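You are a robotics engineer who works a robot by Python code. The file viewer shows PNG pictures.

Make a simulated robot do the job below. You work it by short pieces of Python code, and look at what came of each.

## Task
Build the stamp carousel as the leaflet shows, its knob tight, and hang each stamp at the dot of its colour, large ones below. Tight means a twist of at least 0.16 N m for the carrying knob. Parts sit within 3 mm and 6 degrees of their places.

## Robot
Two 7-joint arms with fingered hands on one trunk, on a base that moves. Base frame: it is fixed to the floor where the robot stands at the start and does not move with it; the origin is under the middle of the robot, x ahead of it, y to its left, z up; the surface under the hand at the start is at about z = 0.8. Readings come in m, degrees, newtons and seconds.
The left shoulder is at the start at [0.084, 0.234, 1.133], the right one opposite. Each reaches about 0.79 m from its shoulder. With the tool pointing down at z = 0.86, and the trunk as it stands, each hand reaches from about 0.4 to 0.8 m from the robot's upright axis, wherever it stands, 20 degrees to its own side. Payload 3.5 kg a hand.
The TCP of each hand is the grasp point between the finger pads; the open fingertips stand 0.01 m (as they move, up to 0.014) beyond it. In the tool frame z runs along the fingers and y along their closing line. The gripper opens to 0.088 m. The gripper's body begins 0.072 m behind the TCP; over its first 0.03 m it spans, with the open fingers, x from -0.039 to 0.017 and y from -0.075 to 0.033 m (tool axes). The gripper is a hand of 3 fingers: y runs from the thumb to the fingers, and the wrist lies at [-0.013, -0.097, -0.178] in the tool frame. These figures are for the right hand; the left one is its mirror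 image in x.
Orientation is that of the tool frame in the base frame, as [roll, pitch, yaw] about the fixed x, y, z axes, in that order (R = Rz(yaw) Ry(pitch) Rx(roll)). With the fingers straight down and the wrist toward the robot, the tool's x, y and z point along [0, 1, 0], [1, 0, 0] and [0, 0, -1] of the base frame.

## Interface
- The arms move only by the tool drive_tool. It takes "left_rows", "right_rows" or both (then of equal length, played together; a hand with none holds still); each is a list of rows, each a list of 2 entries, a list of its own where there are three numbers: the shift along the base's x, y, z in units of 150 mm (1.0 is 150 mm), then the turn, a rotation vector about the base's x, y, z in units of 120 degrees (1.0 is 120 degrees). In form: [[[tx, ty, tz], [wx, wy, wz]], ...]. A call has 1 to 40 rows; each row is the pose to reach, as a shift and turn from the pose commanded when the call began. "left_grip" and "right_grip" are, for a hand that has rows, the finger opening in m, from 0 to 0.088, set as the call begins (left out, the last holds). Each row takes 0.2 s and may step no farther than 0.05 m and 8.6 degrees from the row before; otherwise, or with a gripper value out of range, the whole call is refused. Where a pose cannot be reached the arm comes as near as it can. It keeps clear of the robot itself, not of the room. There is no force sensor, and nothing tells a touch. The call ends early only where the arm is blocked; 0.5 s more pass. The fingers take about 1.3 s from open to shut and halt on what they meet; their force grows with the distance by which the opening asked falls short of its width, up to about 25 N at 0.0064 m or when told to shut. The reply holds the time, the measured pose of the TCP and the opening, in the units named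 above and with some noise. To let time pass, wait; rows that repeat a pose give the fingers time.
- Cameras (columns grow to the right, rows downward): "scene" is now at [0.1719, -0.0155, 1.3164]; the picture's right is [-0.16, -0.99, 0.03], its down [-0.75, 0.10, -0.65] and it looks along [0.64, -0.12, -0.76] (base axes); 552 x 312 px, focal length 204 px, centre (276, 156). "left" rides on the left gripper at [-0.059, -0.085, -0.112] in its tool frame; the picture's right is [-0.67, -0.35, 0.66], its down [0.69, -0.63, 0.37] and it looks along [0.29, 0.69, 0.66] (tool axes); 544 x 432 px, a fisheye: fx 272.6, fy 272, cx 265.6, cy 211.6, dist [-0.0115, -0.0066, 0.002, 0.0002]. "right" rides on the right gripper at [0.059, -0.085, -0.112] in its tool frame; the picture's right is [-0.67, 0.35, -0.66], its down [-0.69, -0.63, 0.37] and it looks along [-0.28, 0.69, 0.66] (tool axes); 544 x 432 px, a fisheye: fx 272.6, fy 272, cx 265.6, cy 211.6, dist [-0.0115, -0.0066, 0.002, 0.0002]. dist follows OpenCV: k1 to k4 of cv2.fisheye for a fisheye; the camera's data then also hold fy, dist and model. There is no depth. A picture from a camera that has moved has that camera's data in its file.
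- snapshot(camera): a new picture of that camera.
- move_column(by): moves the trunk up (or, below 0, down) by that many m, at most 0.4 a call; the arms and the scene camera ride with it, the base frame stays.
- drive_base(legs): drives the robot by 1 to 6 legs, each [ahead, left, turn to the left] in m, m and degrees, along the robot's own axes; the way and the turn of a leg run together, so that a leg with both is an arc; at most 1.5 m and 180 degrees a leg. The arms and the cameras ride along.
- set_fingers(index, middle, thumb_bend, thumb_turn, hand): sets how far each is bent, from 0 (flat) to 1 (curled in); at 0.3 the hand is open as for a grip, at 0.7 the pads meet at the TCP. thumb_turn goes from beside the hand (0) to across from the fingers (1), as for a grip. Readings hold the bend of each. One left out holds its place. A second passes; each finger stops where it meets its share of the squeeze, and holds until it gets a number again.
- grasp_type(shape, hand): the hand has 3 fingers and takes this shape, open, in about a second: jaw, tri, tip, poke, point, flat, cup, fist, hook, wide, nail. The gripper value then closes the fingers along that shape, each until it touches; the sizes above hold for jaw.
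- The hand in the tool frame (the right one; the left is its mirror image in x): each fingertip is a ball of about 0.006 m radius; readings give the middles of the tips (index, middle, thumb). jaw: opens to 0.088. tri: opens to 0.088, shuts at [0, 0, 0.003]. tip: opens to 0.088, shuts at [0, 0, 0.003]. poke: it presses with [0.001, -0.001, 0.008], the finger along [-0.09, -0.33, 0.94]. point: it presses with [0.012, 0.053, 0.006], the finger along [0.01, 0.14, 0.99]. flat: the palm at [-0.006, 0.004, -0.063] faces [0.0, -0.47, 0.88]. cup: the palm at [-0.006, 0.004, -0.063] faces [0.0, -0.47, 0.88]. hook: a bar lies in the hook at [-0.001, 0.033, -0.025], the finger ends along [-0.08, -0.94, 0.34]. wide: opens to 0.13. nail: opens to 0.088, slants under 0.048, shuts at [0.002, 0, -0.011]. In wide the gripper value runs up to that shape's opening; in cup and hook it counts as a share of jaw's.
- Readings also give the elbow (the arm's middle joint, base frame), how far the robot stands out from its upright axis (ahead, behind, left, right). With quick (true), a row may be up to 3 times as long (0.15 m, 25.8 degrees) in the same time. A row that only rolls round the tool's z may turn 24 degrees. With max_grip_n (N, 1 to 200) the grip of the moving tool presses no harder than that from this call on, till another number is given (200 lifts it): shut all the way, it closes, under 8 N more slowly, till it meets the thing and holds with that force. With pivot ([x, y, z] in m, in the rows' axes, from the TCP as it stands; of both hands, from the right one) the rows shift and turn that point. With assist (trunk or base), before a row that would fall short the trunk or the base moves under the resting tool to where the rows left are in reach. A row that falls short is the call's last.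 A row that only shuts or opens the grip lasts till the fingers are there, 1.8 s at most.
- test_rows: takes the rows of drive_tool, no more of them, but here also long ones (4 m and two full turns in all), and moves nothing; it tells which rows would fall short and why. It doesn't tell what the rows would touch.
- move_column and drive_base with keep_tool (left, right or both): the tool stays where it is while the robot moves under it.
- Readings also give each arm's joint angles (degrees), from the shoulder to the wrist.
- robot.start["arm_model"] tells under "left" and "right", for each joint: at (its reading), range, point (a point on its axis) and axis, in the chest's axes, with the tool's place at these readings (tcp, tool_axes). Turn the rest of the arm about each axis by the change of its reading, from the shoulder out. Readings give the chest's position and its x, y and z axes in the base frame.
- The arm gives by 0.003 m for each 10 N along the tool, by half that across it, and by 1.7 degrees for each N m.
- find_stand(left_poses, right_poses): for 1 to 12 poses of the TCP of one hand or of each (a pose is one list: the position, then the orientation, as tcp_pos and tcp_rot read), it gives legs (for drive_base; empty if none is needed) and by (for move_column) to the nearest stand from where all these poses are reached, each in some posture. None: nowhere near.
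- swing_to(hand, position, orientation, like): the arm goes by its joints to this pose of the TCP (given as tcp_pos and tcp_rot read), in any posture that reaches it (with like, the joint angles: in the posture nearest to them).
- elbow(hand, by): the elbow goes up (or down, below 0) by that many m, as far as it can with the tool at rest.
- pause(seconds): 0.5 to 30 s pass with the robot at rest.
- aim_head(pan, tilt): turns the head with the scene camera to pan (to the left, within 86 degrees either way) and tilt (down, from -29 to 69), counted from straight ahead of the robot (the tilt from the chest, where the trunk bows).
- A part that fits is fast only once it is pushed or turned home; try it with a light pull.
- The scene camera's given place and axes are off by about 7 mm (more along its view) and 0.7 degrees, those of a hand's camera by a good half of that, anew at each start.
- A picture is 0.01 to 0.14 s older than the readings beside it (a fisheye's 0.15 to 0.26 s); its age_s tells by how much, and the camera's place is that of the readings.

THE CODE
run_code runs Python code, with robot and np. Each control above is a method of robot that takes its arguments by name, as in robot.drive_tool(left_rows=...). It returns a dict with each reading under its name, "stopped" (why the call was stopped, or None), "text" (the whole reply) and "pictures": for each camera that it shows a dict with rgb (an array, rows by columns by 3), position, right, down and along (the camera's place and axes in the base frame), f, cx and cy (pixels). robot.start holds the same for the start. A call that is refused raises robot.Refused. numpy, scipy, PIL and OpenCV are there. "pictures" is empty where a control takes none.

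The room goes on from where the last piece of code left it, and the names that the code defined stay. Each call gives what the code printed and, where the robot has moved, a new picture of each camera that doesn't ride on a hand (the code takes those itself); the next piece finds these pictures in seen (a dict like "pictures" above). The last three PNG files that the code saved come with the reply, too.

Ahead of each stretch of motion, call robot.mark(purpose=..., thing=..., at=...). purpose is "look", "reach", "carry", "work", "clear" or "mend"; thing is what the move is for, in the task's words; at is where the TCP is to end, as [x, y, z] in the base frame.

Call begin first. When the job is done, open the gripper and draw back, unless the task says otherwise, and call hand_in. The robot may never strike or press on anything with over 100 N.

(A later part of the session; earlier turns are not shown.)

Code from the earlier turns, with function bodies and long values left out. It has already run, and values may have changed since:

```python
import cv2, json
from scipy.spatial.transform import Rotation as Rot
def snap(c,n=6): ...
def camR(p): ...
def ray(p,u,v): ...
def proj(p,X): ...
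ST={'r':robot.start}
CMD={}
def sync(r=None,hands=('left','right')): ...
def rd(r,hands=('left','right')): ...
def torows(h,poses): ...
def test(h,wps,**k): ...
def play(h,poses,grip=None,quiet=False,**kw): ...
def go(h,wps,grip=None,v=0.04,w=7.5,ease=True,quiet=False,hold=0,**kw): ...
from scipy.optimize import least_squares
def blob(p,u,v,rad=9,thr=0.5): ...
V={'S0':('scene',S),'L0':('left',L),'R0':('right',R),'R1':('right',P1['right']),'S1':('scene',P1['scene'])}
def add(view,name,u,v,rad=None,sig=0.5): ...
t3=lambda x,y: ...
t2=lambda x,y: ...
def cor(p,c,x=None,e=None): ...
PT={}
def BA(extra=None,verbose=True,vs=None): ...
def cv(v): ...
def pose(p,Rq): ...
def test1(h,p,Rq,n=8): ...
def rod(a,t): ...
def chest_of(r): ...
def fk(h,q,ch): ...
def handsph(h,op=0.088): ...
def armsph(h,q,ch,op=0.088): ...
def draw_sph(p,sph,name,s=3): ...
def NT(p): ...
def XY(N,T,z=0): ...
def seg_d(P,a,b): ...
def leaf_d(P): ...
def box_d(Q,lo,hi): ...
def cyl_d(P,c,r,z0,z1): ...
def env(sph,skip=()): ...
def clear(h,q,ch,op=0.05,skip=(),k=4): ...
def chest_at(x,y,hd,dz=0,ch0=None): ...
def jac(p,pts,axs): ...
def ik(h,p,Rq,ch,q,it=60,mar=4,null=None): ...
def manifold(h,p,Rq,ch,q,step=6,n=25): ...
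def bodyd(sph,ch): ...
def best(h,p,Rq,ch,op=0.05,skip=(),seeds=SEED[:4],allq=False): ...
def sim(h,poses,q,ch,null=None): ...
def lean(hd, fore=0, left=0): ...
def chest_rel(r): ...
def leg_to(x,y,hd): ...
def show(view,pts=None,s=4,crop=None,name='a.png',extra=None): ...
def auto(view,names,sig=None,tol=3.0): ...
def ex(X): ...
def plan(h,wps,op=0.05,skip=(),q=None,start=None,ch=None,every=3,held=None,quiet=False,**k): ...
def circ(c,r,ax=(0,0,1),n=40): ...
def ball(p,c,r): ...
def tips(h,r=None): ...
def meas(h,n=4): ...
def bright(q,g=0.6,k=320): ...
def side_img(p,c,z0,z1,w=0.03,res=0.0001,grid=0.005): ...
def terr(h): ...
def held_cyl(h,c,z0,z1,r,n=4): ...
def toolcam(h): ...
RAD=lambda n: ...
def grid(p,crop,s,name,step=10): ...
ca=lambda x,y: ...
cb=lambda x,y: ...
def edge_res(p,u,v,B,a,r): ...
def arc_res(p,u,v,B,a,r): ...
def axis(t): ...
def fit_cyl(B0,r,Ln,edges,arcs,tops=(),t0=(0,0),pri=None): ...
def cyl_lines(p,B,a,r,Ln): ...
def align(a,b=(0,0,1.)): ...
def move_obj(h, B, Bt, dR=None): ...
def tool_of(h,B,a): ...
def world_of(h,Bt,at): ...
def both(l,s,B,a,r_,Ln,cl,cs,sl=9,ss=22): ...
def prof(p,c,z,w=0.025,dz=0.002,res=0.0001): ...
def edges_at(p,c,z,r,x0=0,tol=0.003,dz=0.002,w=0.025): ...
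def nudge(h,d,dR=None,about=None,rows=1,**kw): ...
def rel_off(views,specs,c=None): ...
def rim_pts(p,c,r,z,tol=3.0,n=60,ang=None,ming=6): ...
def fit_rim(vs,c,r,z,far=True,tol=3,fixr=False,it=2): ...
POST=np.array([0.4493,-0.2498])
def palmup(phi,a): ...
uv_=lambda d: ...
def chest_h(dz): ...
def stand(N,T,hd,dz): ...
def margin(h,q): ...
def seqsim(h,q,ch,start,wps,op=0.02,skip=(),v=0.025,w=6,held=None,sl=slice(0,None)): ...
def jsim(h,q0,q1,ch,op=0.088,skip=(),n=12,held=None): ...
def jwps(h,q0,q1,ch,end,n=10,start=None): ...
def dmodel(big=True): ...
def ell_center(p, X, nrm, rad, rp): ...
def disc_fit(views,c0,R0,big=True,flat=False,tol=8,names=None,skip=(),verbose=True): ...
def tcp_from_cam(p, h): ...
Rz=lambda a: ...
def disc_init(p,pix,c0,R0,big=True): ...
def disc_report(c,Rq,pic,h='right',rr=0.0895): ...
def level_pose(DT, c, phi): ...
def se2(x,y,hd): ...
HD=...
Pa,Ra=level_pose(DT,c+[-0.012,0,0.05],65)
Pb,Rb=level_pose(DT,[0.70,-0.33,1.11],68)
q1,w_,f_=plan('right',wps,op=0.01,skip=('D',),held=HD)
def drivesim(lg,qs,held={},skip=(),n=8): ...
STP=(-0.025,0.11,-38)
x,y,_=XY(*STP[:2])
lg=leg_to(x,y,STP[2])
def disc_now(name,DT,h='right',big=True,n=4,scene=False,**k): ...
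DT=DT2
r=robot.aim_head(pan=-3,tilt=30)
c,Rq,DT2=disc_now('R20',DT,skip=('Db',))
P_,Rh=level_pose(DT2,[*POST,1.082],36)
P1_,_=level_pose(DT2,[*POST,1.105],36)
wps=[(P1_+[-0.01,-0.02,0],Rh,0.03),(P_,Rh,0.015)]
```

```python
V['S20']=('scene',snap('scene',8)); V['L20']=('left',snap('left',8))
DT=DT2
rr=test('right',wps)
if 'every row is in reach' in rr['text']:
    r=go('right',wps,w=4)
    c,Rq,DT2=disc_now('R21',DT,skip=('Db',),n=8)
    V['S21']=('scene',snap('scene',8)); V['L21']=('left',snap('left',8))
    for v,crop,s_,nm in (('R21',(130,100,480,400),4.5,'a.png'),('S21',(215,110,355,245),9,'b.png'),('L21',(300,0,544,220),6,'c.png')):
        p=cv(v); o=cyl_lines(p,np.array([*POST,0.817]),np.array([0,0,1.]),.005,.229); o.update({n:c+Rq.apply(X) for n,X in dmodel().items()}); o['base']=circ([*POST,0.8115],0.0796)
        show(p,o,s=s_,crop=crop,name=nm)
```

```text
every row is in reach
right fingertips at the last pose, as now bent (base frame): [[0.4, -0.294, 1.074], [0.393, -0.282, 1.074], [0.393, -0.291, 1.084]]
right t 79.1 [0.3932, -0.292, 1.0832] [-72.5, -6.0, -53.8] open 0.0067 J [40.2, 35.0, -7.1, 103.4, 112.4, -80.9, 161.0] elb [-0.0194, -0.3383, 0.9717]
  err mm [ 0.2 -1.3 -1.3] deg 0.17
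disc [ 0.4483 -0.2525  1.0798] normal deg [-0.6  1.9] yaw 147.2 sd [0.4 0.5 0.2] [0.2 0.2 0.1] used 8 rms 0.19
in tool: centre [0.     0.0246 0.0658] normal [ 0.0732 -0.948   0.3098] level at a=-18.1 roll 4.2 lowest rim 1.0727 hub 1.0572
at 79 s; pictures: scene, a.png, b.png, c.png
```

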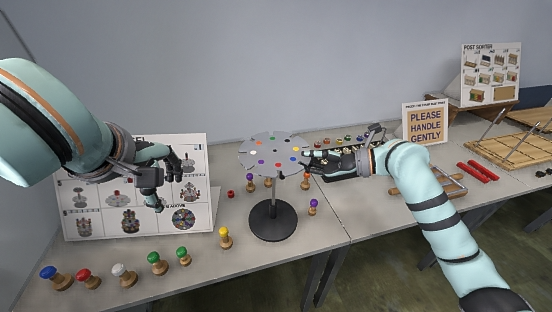

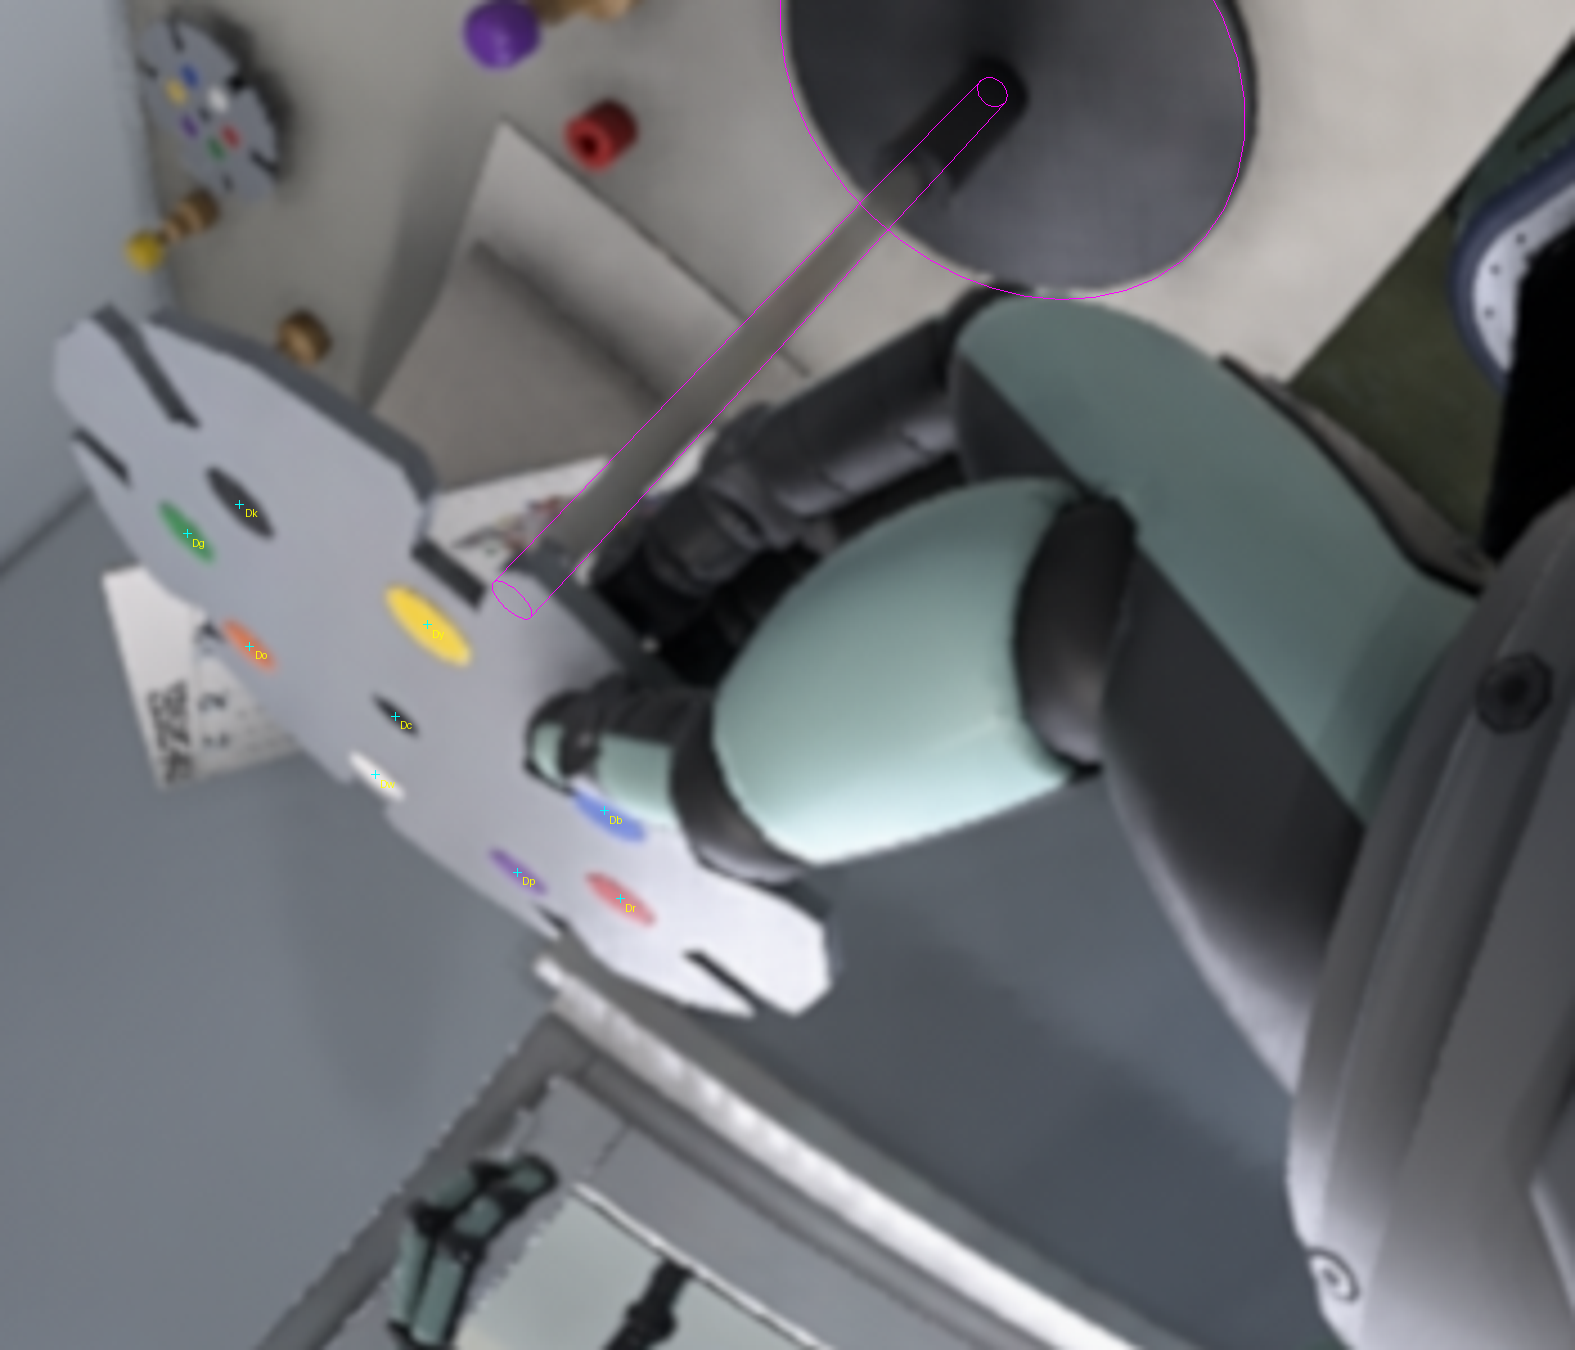

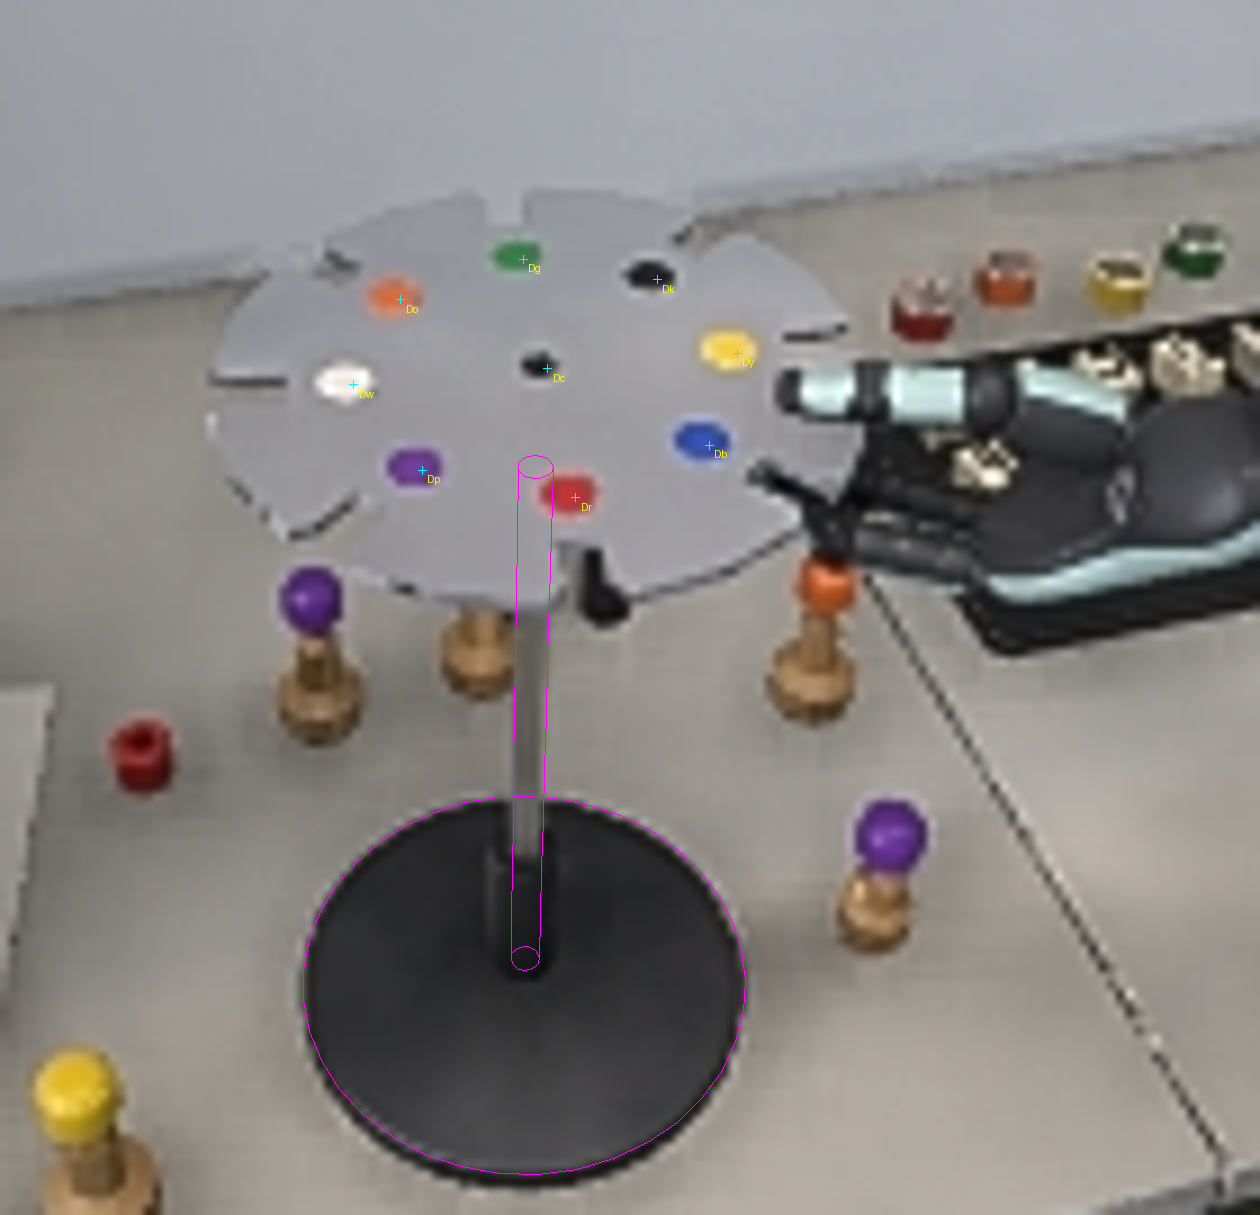

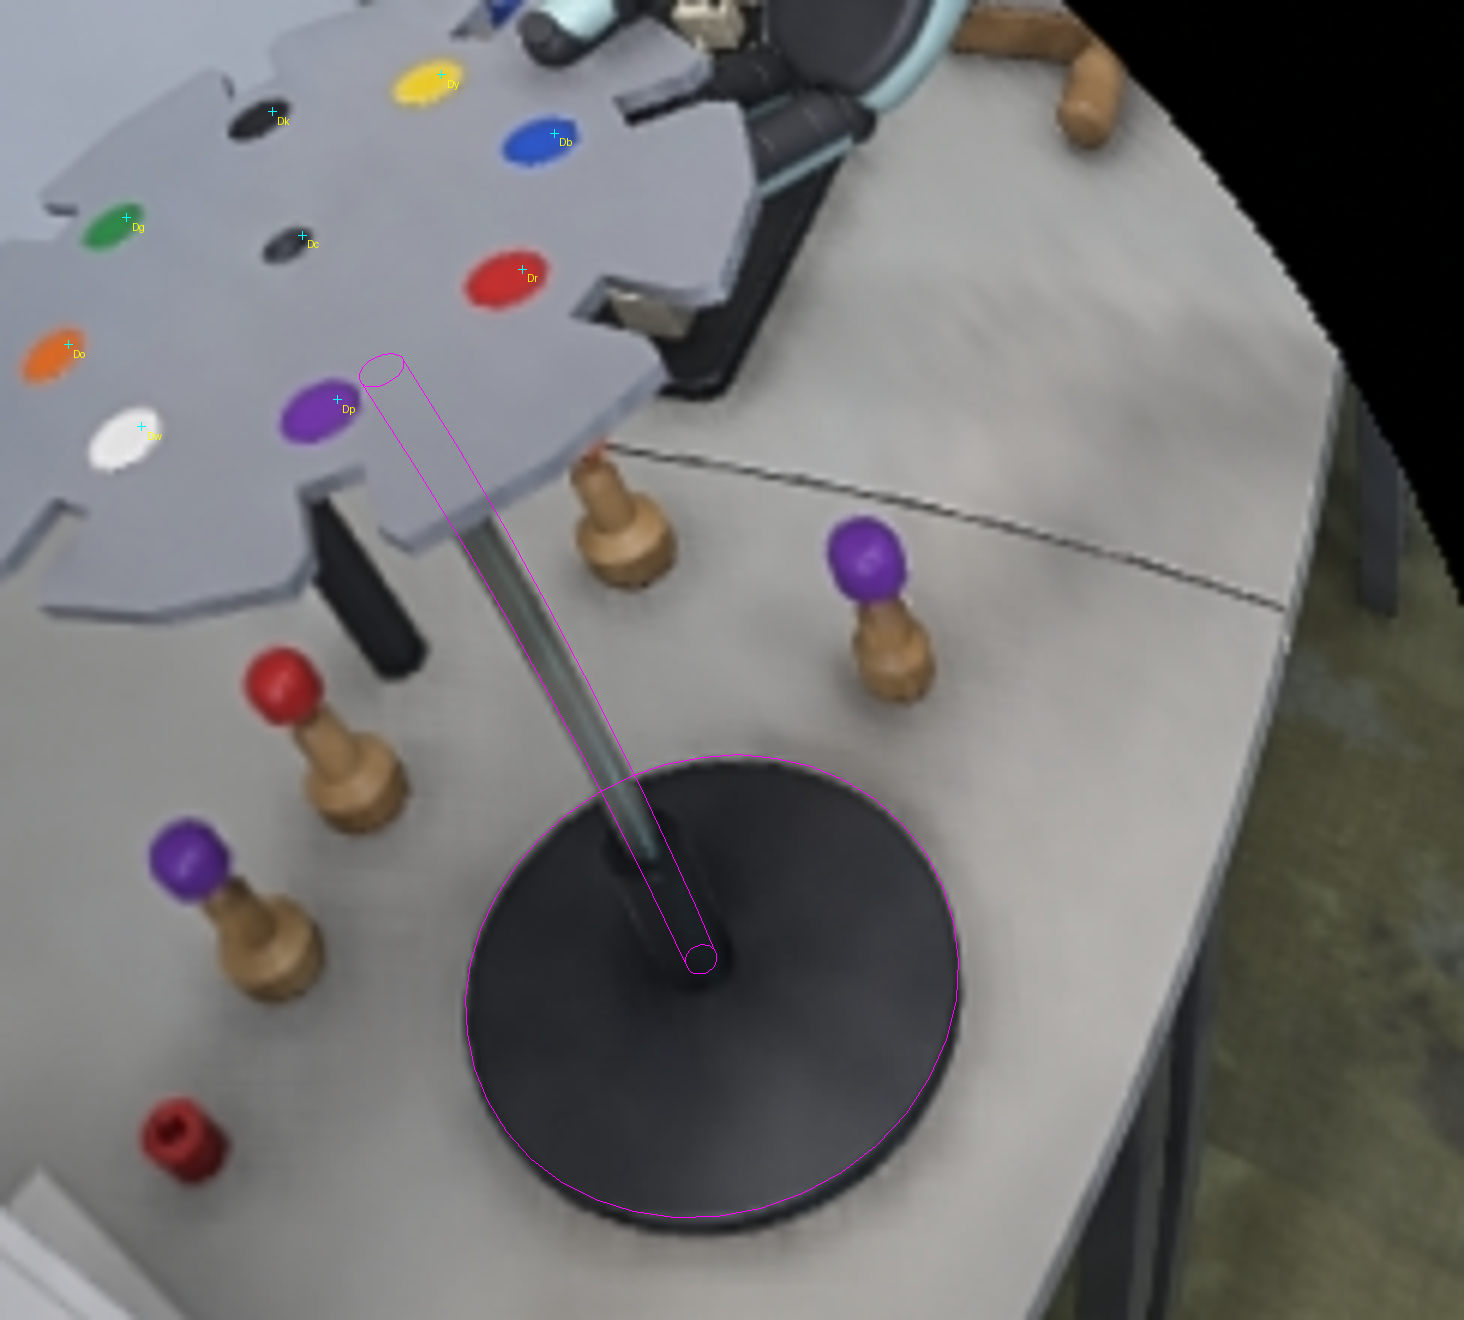

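```python
ZB=0.8115
def post_obs(p,zs,r=0.005,c=None,tolw=0.0022):
    c=POST if c is None else c; out=[]
    for z in zs:
        ed,e=edges_at(p,c,z,r,dz=0.004)
        if abs((ed[1]-ed[0])/1000-2*r)<tolw: out.append(proj(p,np.array([*c,z])+e*ed.mean()/1000))
    return out
def dot_obs(p,c,Rq,big=True,skip=(),tol=8):
    out=[]
    for n,X in dmodel(big).items():
        if n in skip: continue
        W=c+Rq.apply(X); u,v=proj(p,W); rad=0.0068 if n[1]!='c' else 0.0057; rp=rad/np.linalg.norm(W-p['position'])*p['f']
        if not(rp<u<p['rgb'].shape[1]-1-rp and rp<v<p['rgb'].shape[0]-1-rp): continue
        ra=np.sqrt(cv2.contourArea(proj(p,circ(W,rad,Rq.apply([0,0,1]),33)).astype(np.float32))/np.pi)
        b=blob(p,u,v,int(rp*1.5+3)); b=blob(p,b[0],b[1],int(rp*1.5+3)) if b[2] else b
        if 0.75*ra<b[2]<1.2*ra+0.4 and np.hypot(b[0]-u,b[1]-v)<tol: out.append((n,b[:2]-ell_center(p,W,Rq.apply([0,0,1]),rad,rp)))
    return out
def head_obs(p,names):
    out=[]
    for n in names:
        u,v=proj(p,PT[n]); rp=0.0127/np.linalg.norm(PT[n]-p['position'])*p['f']
        if not(rp<u<p['rgb'].shape[1]-1-rp and rp<v<p['rgb'].shape[0]-1-rp): continue
        b=blob(p,u,v,int(rp*1.7+3)); b=blob(p,b[0],b[1],int(rp*1.7+3)) if b[2] else b
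        if 0.85*rp<b[2]<1.35*rp and np.hypot(b[0]-u,b[1]-v)<3.5: out.append((n,b[:2]))
    return out
def perturb(p,e):
    Rm=camR(p); q=dict(p); q['position']=p['position']+e[:3]; R2=Rot.from_rotvec(e[3:]).as_matrix()@Rm; q['right'],q['down'],q['along']=R2.T; return q
def relfit(views,c,Rq,pz,big=True,skips={},heads=('Lp','Lr','Lo','sp','Ly'),rim=True,depth=0.022):
    M=dmodel(big); D=[]
    for k,p in enumerate(views):
        d=POST-p['position'][:2]; a0=np.degrees(np.arctan2(d[1],d[0]))
        D.append((dot_obs(p,c,Rq,big,skips.get(k,())),post_obs(p,pz[k]),rim_pts(p,POST,0.0796,ZB,3,ang=a0+np.linspace(-90,90,16)) if rim else [],head_obs(p,heads)))
    print([[len(x) for x in d] for d in D])
    def f(x):
        R2=Rot.from_rotvec(x[3:6])*Rq; cc=c+x[:3]; po=POST+x[6:8]; res=[x[6:8]/0.001]
        for k,p in enumerate(views):
            e=x[8+6*k:14+6*k]; q=perturb(p,e); res+=[e[:3]/0.0012,e[3:]/np.radians(0.15)]; do,pp,rm,hd=D[k]
            res+=[(proj(q,cc+R2.apply(M[n]))-uv)/0.25 for n,uv in do]
            for uv in pp:
                d=ray(q,*uv); n=np.cross(d,[0,0,1.]); n/=np.linalg.norm(n); w=np.array([*po,0])-q['position']; res.append([w@n/np.linalg.norm(w[:2])*np.linalg.norm(d[:2])*q['f']/0.3])
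            res+=[[(proj(q,np.array([po[0]+.0796*np.cos(a),po[1]+.0796*np.sin(a),ZB]))-uv)@nn/0.5] for a,uv,nn in rm]
            res+=[(proj(q,PT[n])-uv)/0.7 for n,uv in hd]
        return np.concatenate(res)
    n=8+6*len(views); s=least_squares(f,np.zeros(n),loss='soft_l1',x_scale=0.001); x=s.x
    def hub(x):
        R2=Rot.from_rotvec(x[3:6])*Rq; return np.r_[(c+x[:3]+R2.apply([0,0,-depth]))[:2]-POST-x[6:8],(c+x[:3]+R2.apply([0,0,-depth]))[2]]
    J=np.array([(hub(x+np.eye(n)[i]*1e-5)-hub(x))/1e-5 for i in range(n)]).T; sd=np.sqrt(np.diag(J@np.linalg.inv(s.jac.T@s.jac)@J.T))
    R2=Rot.from_rotvec(x[3:6])*Rq; nz=R2.apply([0,0,1]); h=hub(x)
    print('hub-post mm',np.round(h[:2]*1000,2),'hub z',round(h[2],4),'sd',np.round(sd*1000,2),'normal deg',np.round(np.degrees(np.arcsin(nz[:2])),1),'yaw',round(np.degrees(np.arctan2(*R2.apply([1,0,0])[1::-1])),1),'post shift',np.round(x[6:8]*1000,1),'rms',round(np.sqrt(np.mean(s.fun**2)),2))
    print('  view corr',[np.round(np.r_[x[8+6*k:11+6*k]*1000,np.degrees(x[11+6*k:14+6*k])],2).tolist() for k in range(len(views))])
    return h,c+x[:3],R2
PZ=[(1.01,0.99,0.97,0.95,0.93,0.91),(0.98,0.965,0.95,0.935,0.92),(0.995,0.98,0.965,0.95,0.93)]
h_,c,Rq=relfit([cv('R21'),cv('S21'),cv('L21')],c,Rq,PZ,skips={0:('Db',)})
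```

```text
[[8, 6, 16, 2], [9, 5, 16, 4], [9, 5, 16, 4]]
hub-post mm [ 0.84 -1.89] hub z 1.0592 sd [0.24 0.31 0.41] normal deg [-0.7  1.8] yaw 147.2 post shift [0.  0.7] rms 0.68
  view corr [[1.62, 1.91, 0.82, 0.14, -0.05, 0.04], [0.32, 0.44, -0.26, -0.07, -0.01, 0.02], [-1.14, -0.98, 0.54, 0.03, -0.11, -0.01]]
at 79 s; pictures: none, as the robot has not moved
```

```python
def corr_disc(h,h_,c,Rq,dz,rows=2,depth=0.022,gain=1.0,yaw=0):
    nz=Rq.apply([0,0,1]); dR=Rz(yaw)*Rot.from_rotvec(align(nz).as_rotvec()*gain); hubp=c+Rq.apply([0,0,-depth])
    d=np.array([-h_[0],-h_[1],dz]); r=nudge(h,d,dR,about=hubp,rows=rows)
    return hubp+d+dR.apply(c-hubp),dR*Rq
def three(tag,n=6,cams=('right','scene','left')):
    for c_ in cams: V[c_[0].upper()+tag]=(c_,snap(c_,n))
    return [cv(c_[0].upper()+tag) for c_ in cams]
c,Rq=corr_disc('right',h_,c,Rq,-0.009)
vs=three('22'); PZ=[(1.0,0.985,0.97,0.95,0.93,0.91),(0.97,0.96,0.95,0.935,0.92),(0.985,0.975,0.965,0.95,0.93)]
h_,c,Rq=relfit(vs,c,Rq,PZ,skips={0:('Db',)})
```

```text
right t 79.7 [0.3926, -0.2914, 1.0731] [-71.6, -3.9, -53.9] open 0.0067 J [38.8, 34.4, -7.1, 102.9, 113.1, -80.2, 160.6] elb [-0.0194, -0.3347, 0.9609]
  err mm [ 0.2 -1.8 -1.7] deg 0.29
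[[8, 6, 16, 3], [9, 5, 16, 3], [9, 5, 16, 4]]
hub-post mm [ 0.02 -1.79] hub z 1.0516 sd [0.22 0.29 0.47] normal deg [-0.3  0.2] yaw 147.1 post shift [0.4 1. ] rms 0.57
  view corr [[0.57, -0.04, 1.34, -0.26, -0.38, -0.02], [0.12, 0.19, 1.35, -0.03, 0.0, 0.06], [-0.58, -1.13, -1.04, 0.0, -0.14, -0.06]]
at 80 s; pictures: scene
```

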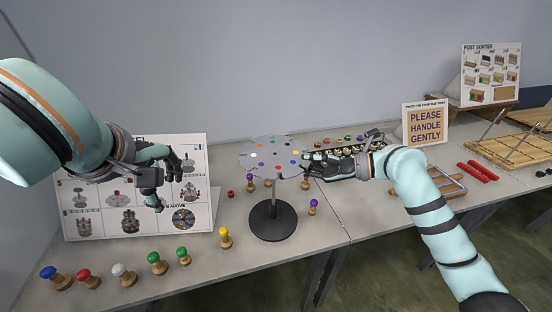

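```python
vs=three('23'); print(tcp_from_cam(V['R23'][1],'right')[0],tcp_from_cam(V['R22'][1],'right')[0])
h_,c,Rq=relfit(vs,c,Rq,PZ,skips={0:('Db',)})
print(np.abs(V['R23'][1]['rgb'].astype(float)-V['R22'][1]['rgb']).mean())
```

```text
[ 0.3919 -0.2915  1.075 ] [ 0.3919 -0.2915  1.075 ]
[[8, 6, 16, 3], [9, 5, 16, 3], [9, 5, 16, 4]]
hub-post mm [ 0.   -1.77] hub z 1.0516 sd [0.22 0.29 0.47] normal deg [-0.3  0.2] yaw 147.1 post shift [0.4 1. ] rms 0.57
  view corr [[0.56, -0.01, 1.36, -0.26, -0.38, -0.02], [0.1, 0.2, 1.34, -0.03, 0.0, 0.06], [-0.61, -1.13, -1.05, -0.0, -0.14, -0.06]]
2.386260609567901
at 80 s; pictures: none, as the robot has not moved
```

```python
c,Rq=corr_disc('right',h_,c,Rq,-0.002,rows=2,gain=0)
vs=three('24')
h_,c,Rq=relfit(vs,c,Rq,PZ,skips={0:('Db',)})
```

```text
right t 80.4 [0.3928, -0.2894, 1.0725] [-71.6, -4.0, -53.9] open 0.0068 J [38.5, 33.6, -6.9, 103.1, 112.5, -80.7, 160.7] elb [-0.0161, -0.3336, 0.9619]
  err mm [ 0.4 -1.5 -0.3] deg 0.23
[[5, 6, 16, 3], [9, 5, 16, 3], [9, 5, 16, 4]]
hub-post mm [-0.01  0.54] hub z 1.0494 sd [0.21 0.28 0.4 ] normal deg [ 0.1 -0.2] yaw 147.0 post shift [0.  1.3] rms 0.33
  view corr [[1.49, -0.14, 1.51, 0.13, -0.1, 0.01], [0.09, 0.05, 0.55, 0.02, -0.02, -0.01], [-0.63, -0.28, -0.12, -0.07, -0.08, -0.06]]
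at 80 s; pictures: scene
```

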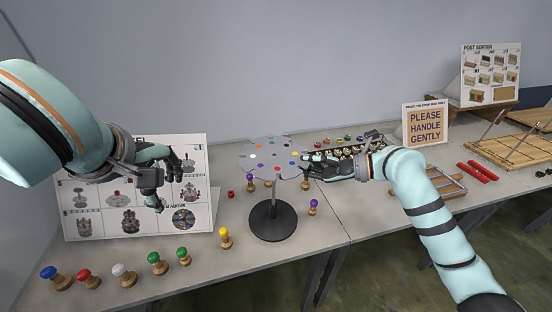

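```python
r=nudge('right',[0,-0.0004,-0.012],rows=4); c=c+[0,0,-0.012]
vs=three('25'); PZ=[(0.99,0.975,0.96,0.945,0.93,0.91),(0.955,0.945,0.935,0.92),(0.975,0.965,0.95,0.93)]
h_,c,Rq=relfit(vs,c,Rq,PZ,skips={0:('Db',)})
```

```text
right t 81.6 [0.3922, -0.2892, 1.0581] [-71.6, -4.0, -53.9] open 0.0069 J [37.3, 33.0, -7.1, 102.5, 112.1, -80.2, 158.8] elb [-0.0251, -0.3278, 0.9537]
  err mm [-0.2 -0.9 -2.7] deg 0.23
[[4, 6, 16, 2], [9, 4, 16, 2], [9, 4, 16, 3]]
hub-post mm [-0.7   1.49] hub z 1.0371 sd [0.24 0.33 0.43] normal deg [ 0.4 -0.7] yaw 147.5 post shift [-0.  1.] rms 0.9
  view corr [[0.23, 0.68, 1.79, 0.16, -0.16, 0.01], [0.13, 0.26, 0.23, -0.05, 0.01, 0.05], [-0.78, -0.7, 0.25, 0.0, -0.05, -0.02]]
at 82 s; pictures: scene
```

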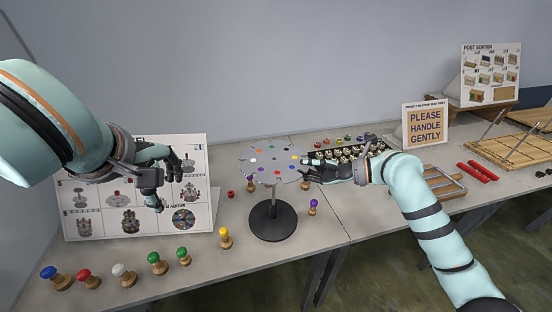

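```python
p0,Rh=CMD['right']
r=play('right',[(p0+[0.0005,-0.001,-d],Rh) for d in (0.002,0.006,0.012,0.018,0.025)]); c=c+[0.0005,-0.001,-0.025]
vs=three('26'); PZ=[(0.97,0.96,0.945,0.93,0.91),(0.925,0.915,0.905),(0.945,0.935,0.92,0.91)]
h_,c,Rq=relfit(vs,c,Rq,PZ,skips={0:('Db','Dc'),1:('Dc',),2:('Dc',)})
show(vs[2],{},s=5,crop=(300,0,544,220),name='c.png')
```

```text
right t 83.0 [0.393, -0.2895, 1.0344] [-71.6, -4.0, -53.9] open 0.0069 J [35.1, 31.2, -7.0, 101.0, 111.4, -80.0, 155.0] elb [-0.0262, -0.3161, 0.9424]
  err mm [ 0.1 -0.2 -1.4] deg 0.23
[[4, 5, 12, 3], [8, 3, 16, 2], [8, 4, 16, 3]]
hub-post mm [-0.16  0.25] hub z 1.0116 sd [0.26 0.31 0.39] normal deg [ 0.9 -0.7] yaw 147.4 post shift [-0.1  1. ] rms 0.94
  view corr [[2.04, 1.64, 1.44, 0.03, -0.01, -0.05], [0.27, 0.16, -0.05, -0.01, 0.01, 0.02], [-0.8, -0.82, 0.38, 0.0, -0.05, -0.01]]
at 83 s; pictures: scene, c.png
```

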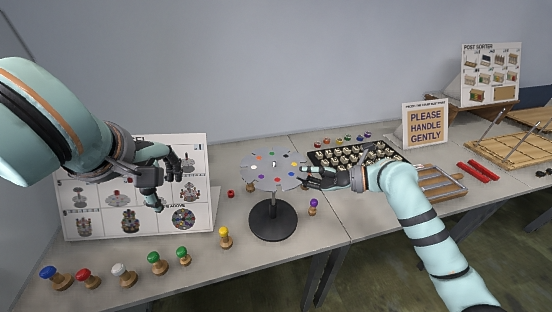

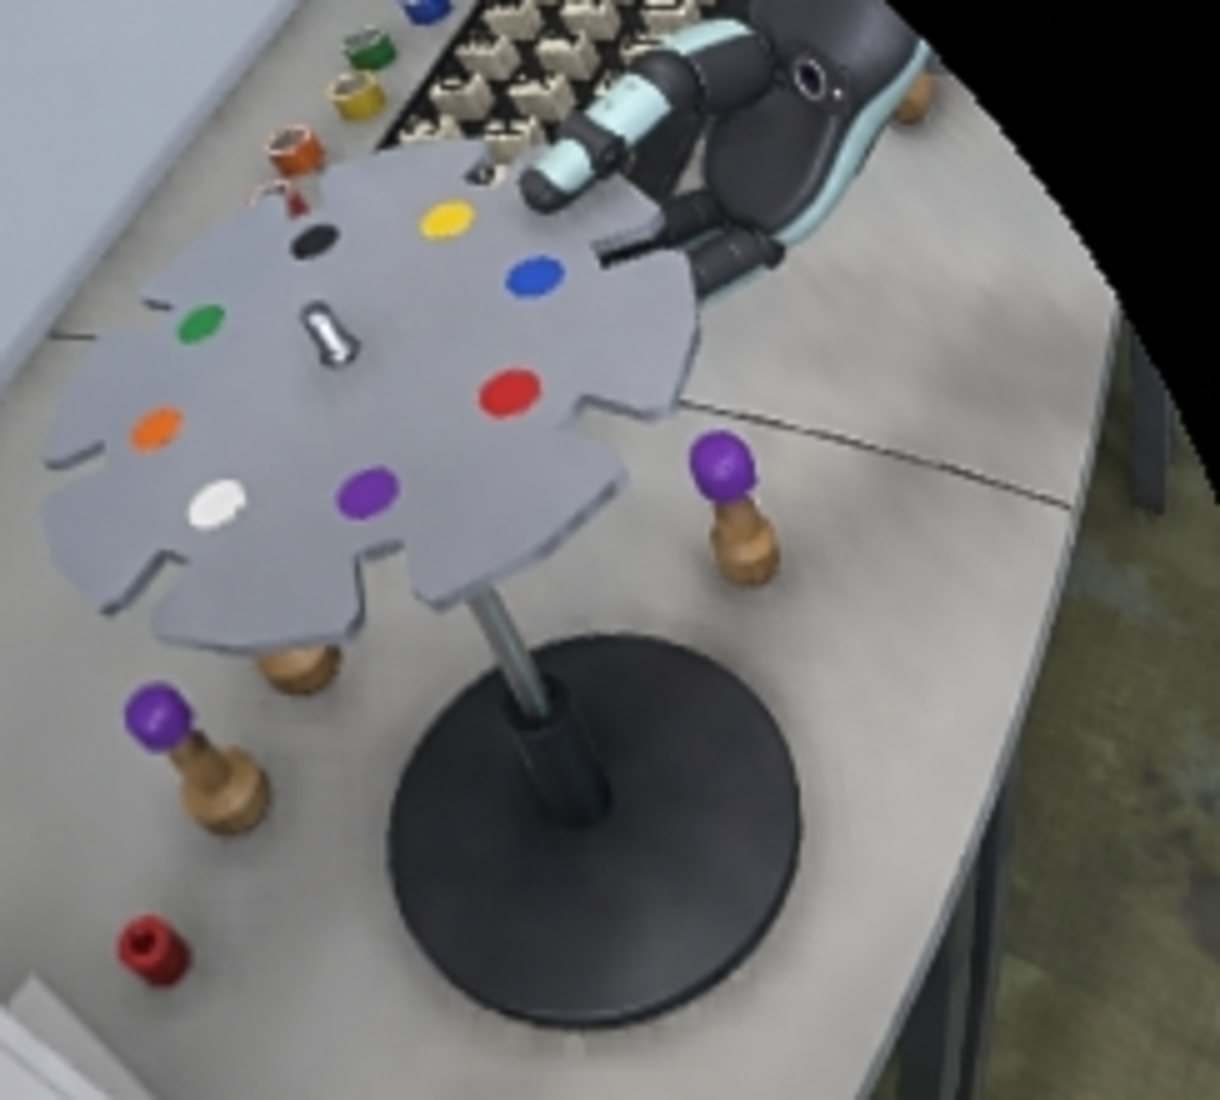

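```python
p0,Rh=CMD['right']
r=go('right',[(p0+[0,0,-0.112],Rh,0.016),(p0+[0,0,-0.127],Rh,0.008)]); c=c+[0,0,-0.127]
vs=three('27'); PZ=[(1.01,0.99,0.97,0.95),(1.01,0.99,0.97,0.95),(1.01,0.99,0.97,0.95)]
h_,c,Rq=relfit(vs,c,Rq,PZ,skips={0:('Db','Dc'),1:('Dc',),2:('Dc',)},rim=False)
show(vs[2],{},s=5,crop=(300,0,544,220),name='c.png'); show(vs[0],{},s=2.5,name='a.png')
```

```text
right t 85.4 [0.3926, -0.2895, 0.9073] [-71.9, -4.0, -53.9] open 0.0069 J [27.1, 22.1, -6.9, 87.3, 109.2, -78.7, 132.5] elb [-0.0316, -0.2668, 0.9062]
  err mm [-0.3 -0.2 -1.5] deg 0.2
[[3, 4, 0, 0], [8, 4, 0, 4], [8, 4, 0, 4]]
hub-post mm [-0.74  0.52] hub z 0.8841 sd [0.29 0.38 1.02] normal deg [ 1.1 -0.7] yaw 147.8 post shift [0.4 0.4] rms 0.47
  view corr [[1.32, -0.15, 2.0, 0.04, -0.03, -0.01], [0.03, -0.06, 0.15, -0.0, -0.03, -0.03], [-0.47, -0.7, -0.41, -0.02, -0.02, -0.04]]
at 85 s; pictures: scene, c.png, a.png
```

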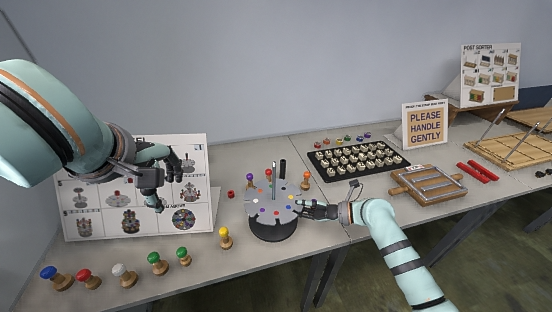

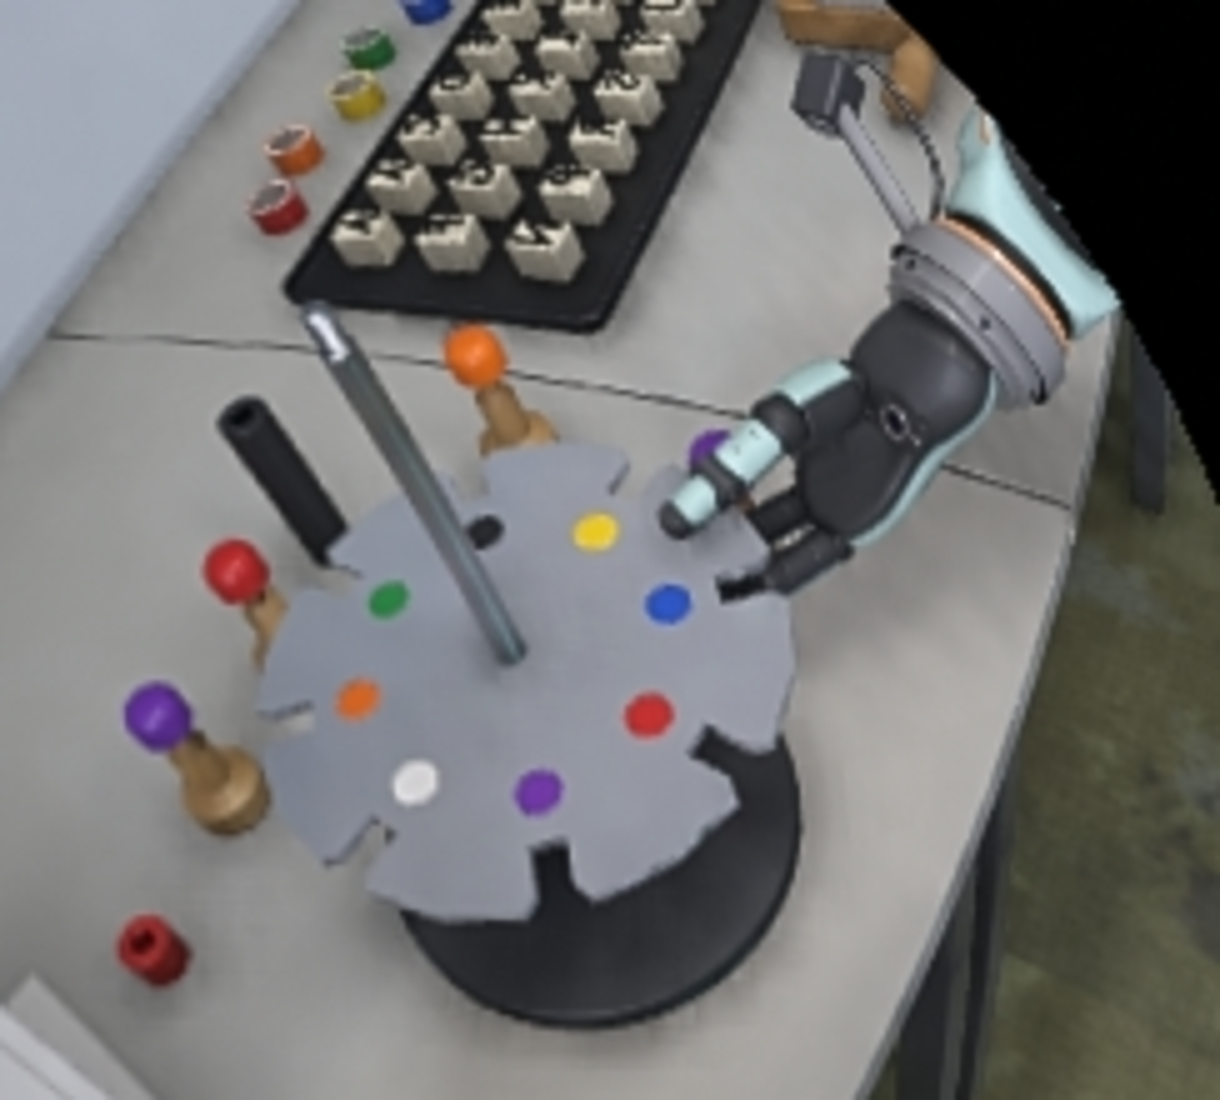

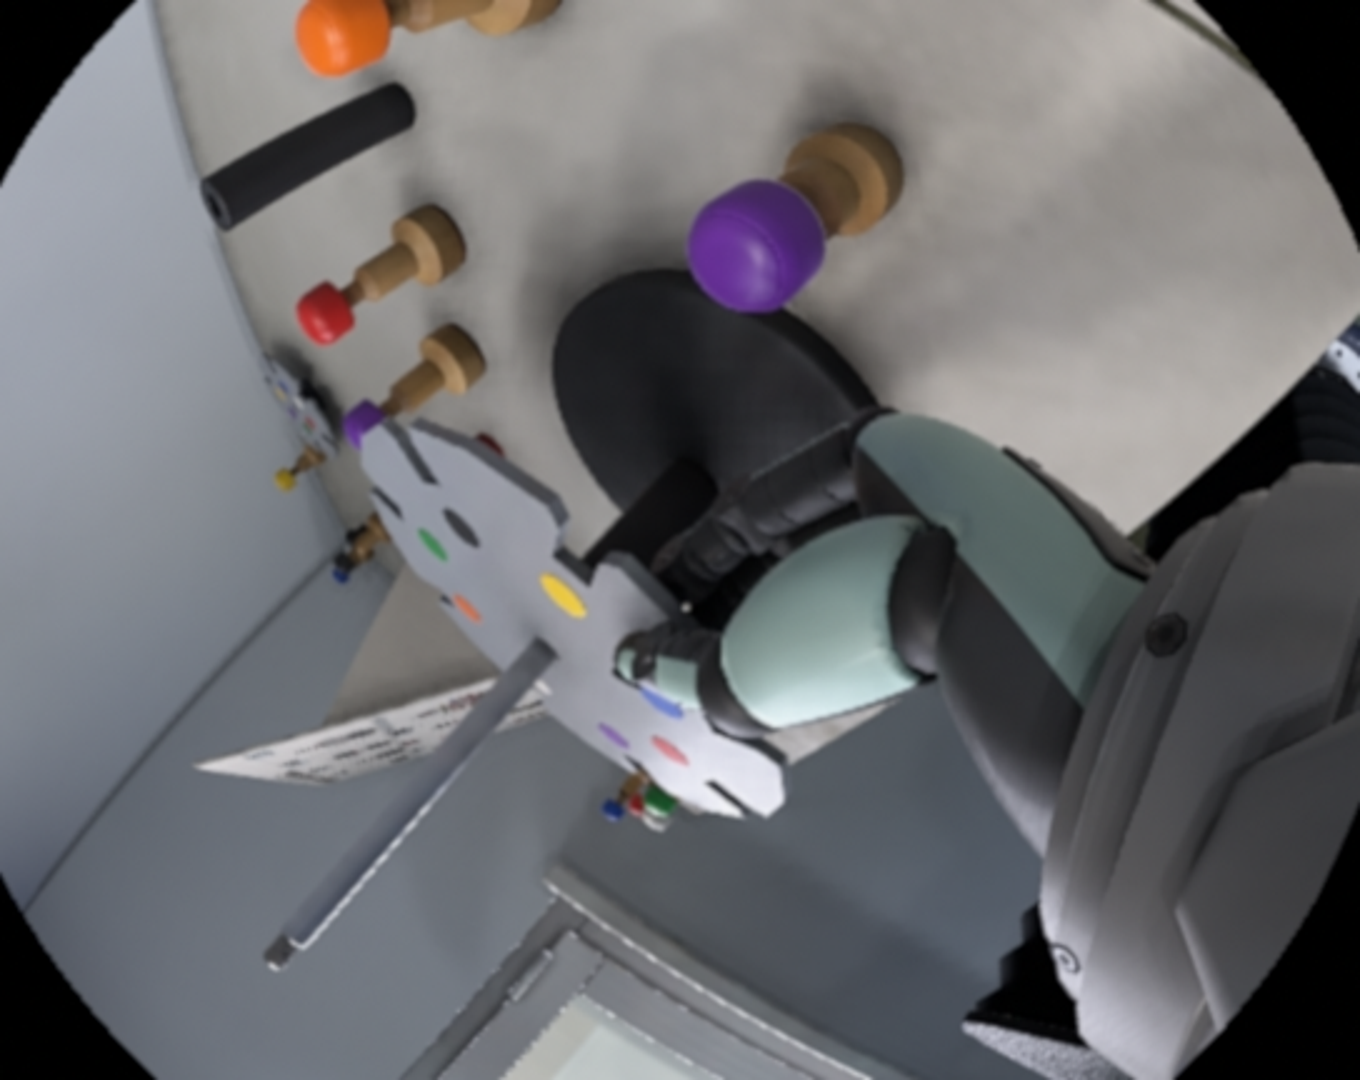

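```python
p0,Rh=CMD['right']; p1=p0+[0,0,-0.0055]
wps=[(p1-0.045*uv_(30),Rh,0.015),(p1-0.075*uv_(30)+[0,0,0.09],Rh,0.03)]
plan('right',wps,op=0.028,skip=('D','post','slS'),every=2,start=(p1,Rh))
r=nudge('right',[0,0,-0.0055],rows=2)
r=play('right',[CMD['right']],grip=0.026)
robot.mark(purpose='clear',thing='large disc',at=list(map(float,wps[-1][0])))
r=go('right',wps)
vs=three('28'); c=c+[0,0,-0.006]
h_,c,Rq=relfit(vs,c,Rq,PZ,skips={0:('Dc',),1:('Dc',),2:('Dc',)},rim=False); print(c)
show(vs[2],{},s=5,crop=(300,0,544,220),name='c.png'); show(vs[0],{},s=2.5,name='a.png')
```

```text
0 [ 0.381 -0.296  0.903]  [ 26  23  -6  86 111 -80 131] elbz 0.90 [(23, 'sp', 6), (45, 'base', 7)] arm (53, 'sp', 13) body 140
2 [ 0.359 -0.309  0.903]  [ 24  25  -4  88 114 -82 130] elbz 0.90 [(27, 'sp', 6), (48, 'table', 10)] arm (62, 'table', 13) body 152
4 [ 0.342 -0.318  0.943]  [ 24  30  -3  94 117 -83 137] elbz 0.92 [(49, 'sp', 6), (88, 'table', 10)] arm (102, 'table', 13) body 174
6 [ 0.328 -0.327  0.993]  [ 25  36  -1 100 121 -84 145] elbz 0.93 [(93, 'sp', 6), (138, 'table', 10)] arm (144, 'sp', 13) body 199
right t 86.1 [0.3915, -0.2896, 0.9022] [-71.8, -4.0, -53.9] open 0.0069 J [26.8, 21.8, -6.9, 86.7, 109.2, -78.5, 131.5] elb [-0.0382, -0.2657, 0.9036]
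  err mm [-1.4 -0.3 -1.1] deg 0.15
right t 87.4 [0.3916, -0.2894, 0.9021] [-71.6, -4.0, -53.8] open 0.0267 J [26.8, 21.6, -6.8, 86.4, 109.5, -78.5, 131.1] elb [-0.0335, -0.2629, 0.9055]
  err mm [-1.3 -0.1 -1.2] deg 0.22
right t 90.0 [0.3282, -0.3277, 0.992] [-71.5, -3.9, -53.8] open 0.0261 J [24.6, 35.6, -1.3, 100.5, 121.1, -83.4, 144.6] elb [-0.0845, -0.3075, 0.9354]
  err mm [ 0.3 -0.9 -1.3] deg 0.36
[[6, 4, 0, 4], [8, 3, 0, 5], [8, 4, 0, 5]]
hub-post mm [-0.2   0.56] hub z 0.881 sd [0.31 0.41 0.54] normal deg [-0.1 -0.1] yaw 147.8 post shift [0.2 1.1] rms 0.78
  view corr [[-0.27, 0.21, 0.39, -0.01, -0.04, -0.08], [0.11, 0.11, 0.01, -0.01, -0.0, 0.01], [-0.65, -0.66, 0.12, -0.03, -0.03, 0.02]]
[ 0.4493 -0.2481  0.903 ]
at 90 s; pictures: scene, c.png, a.png
```

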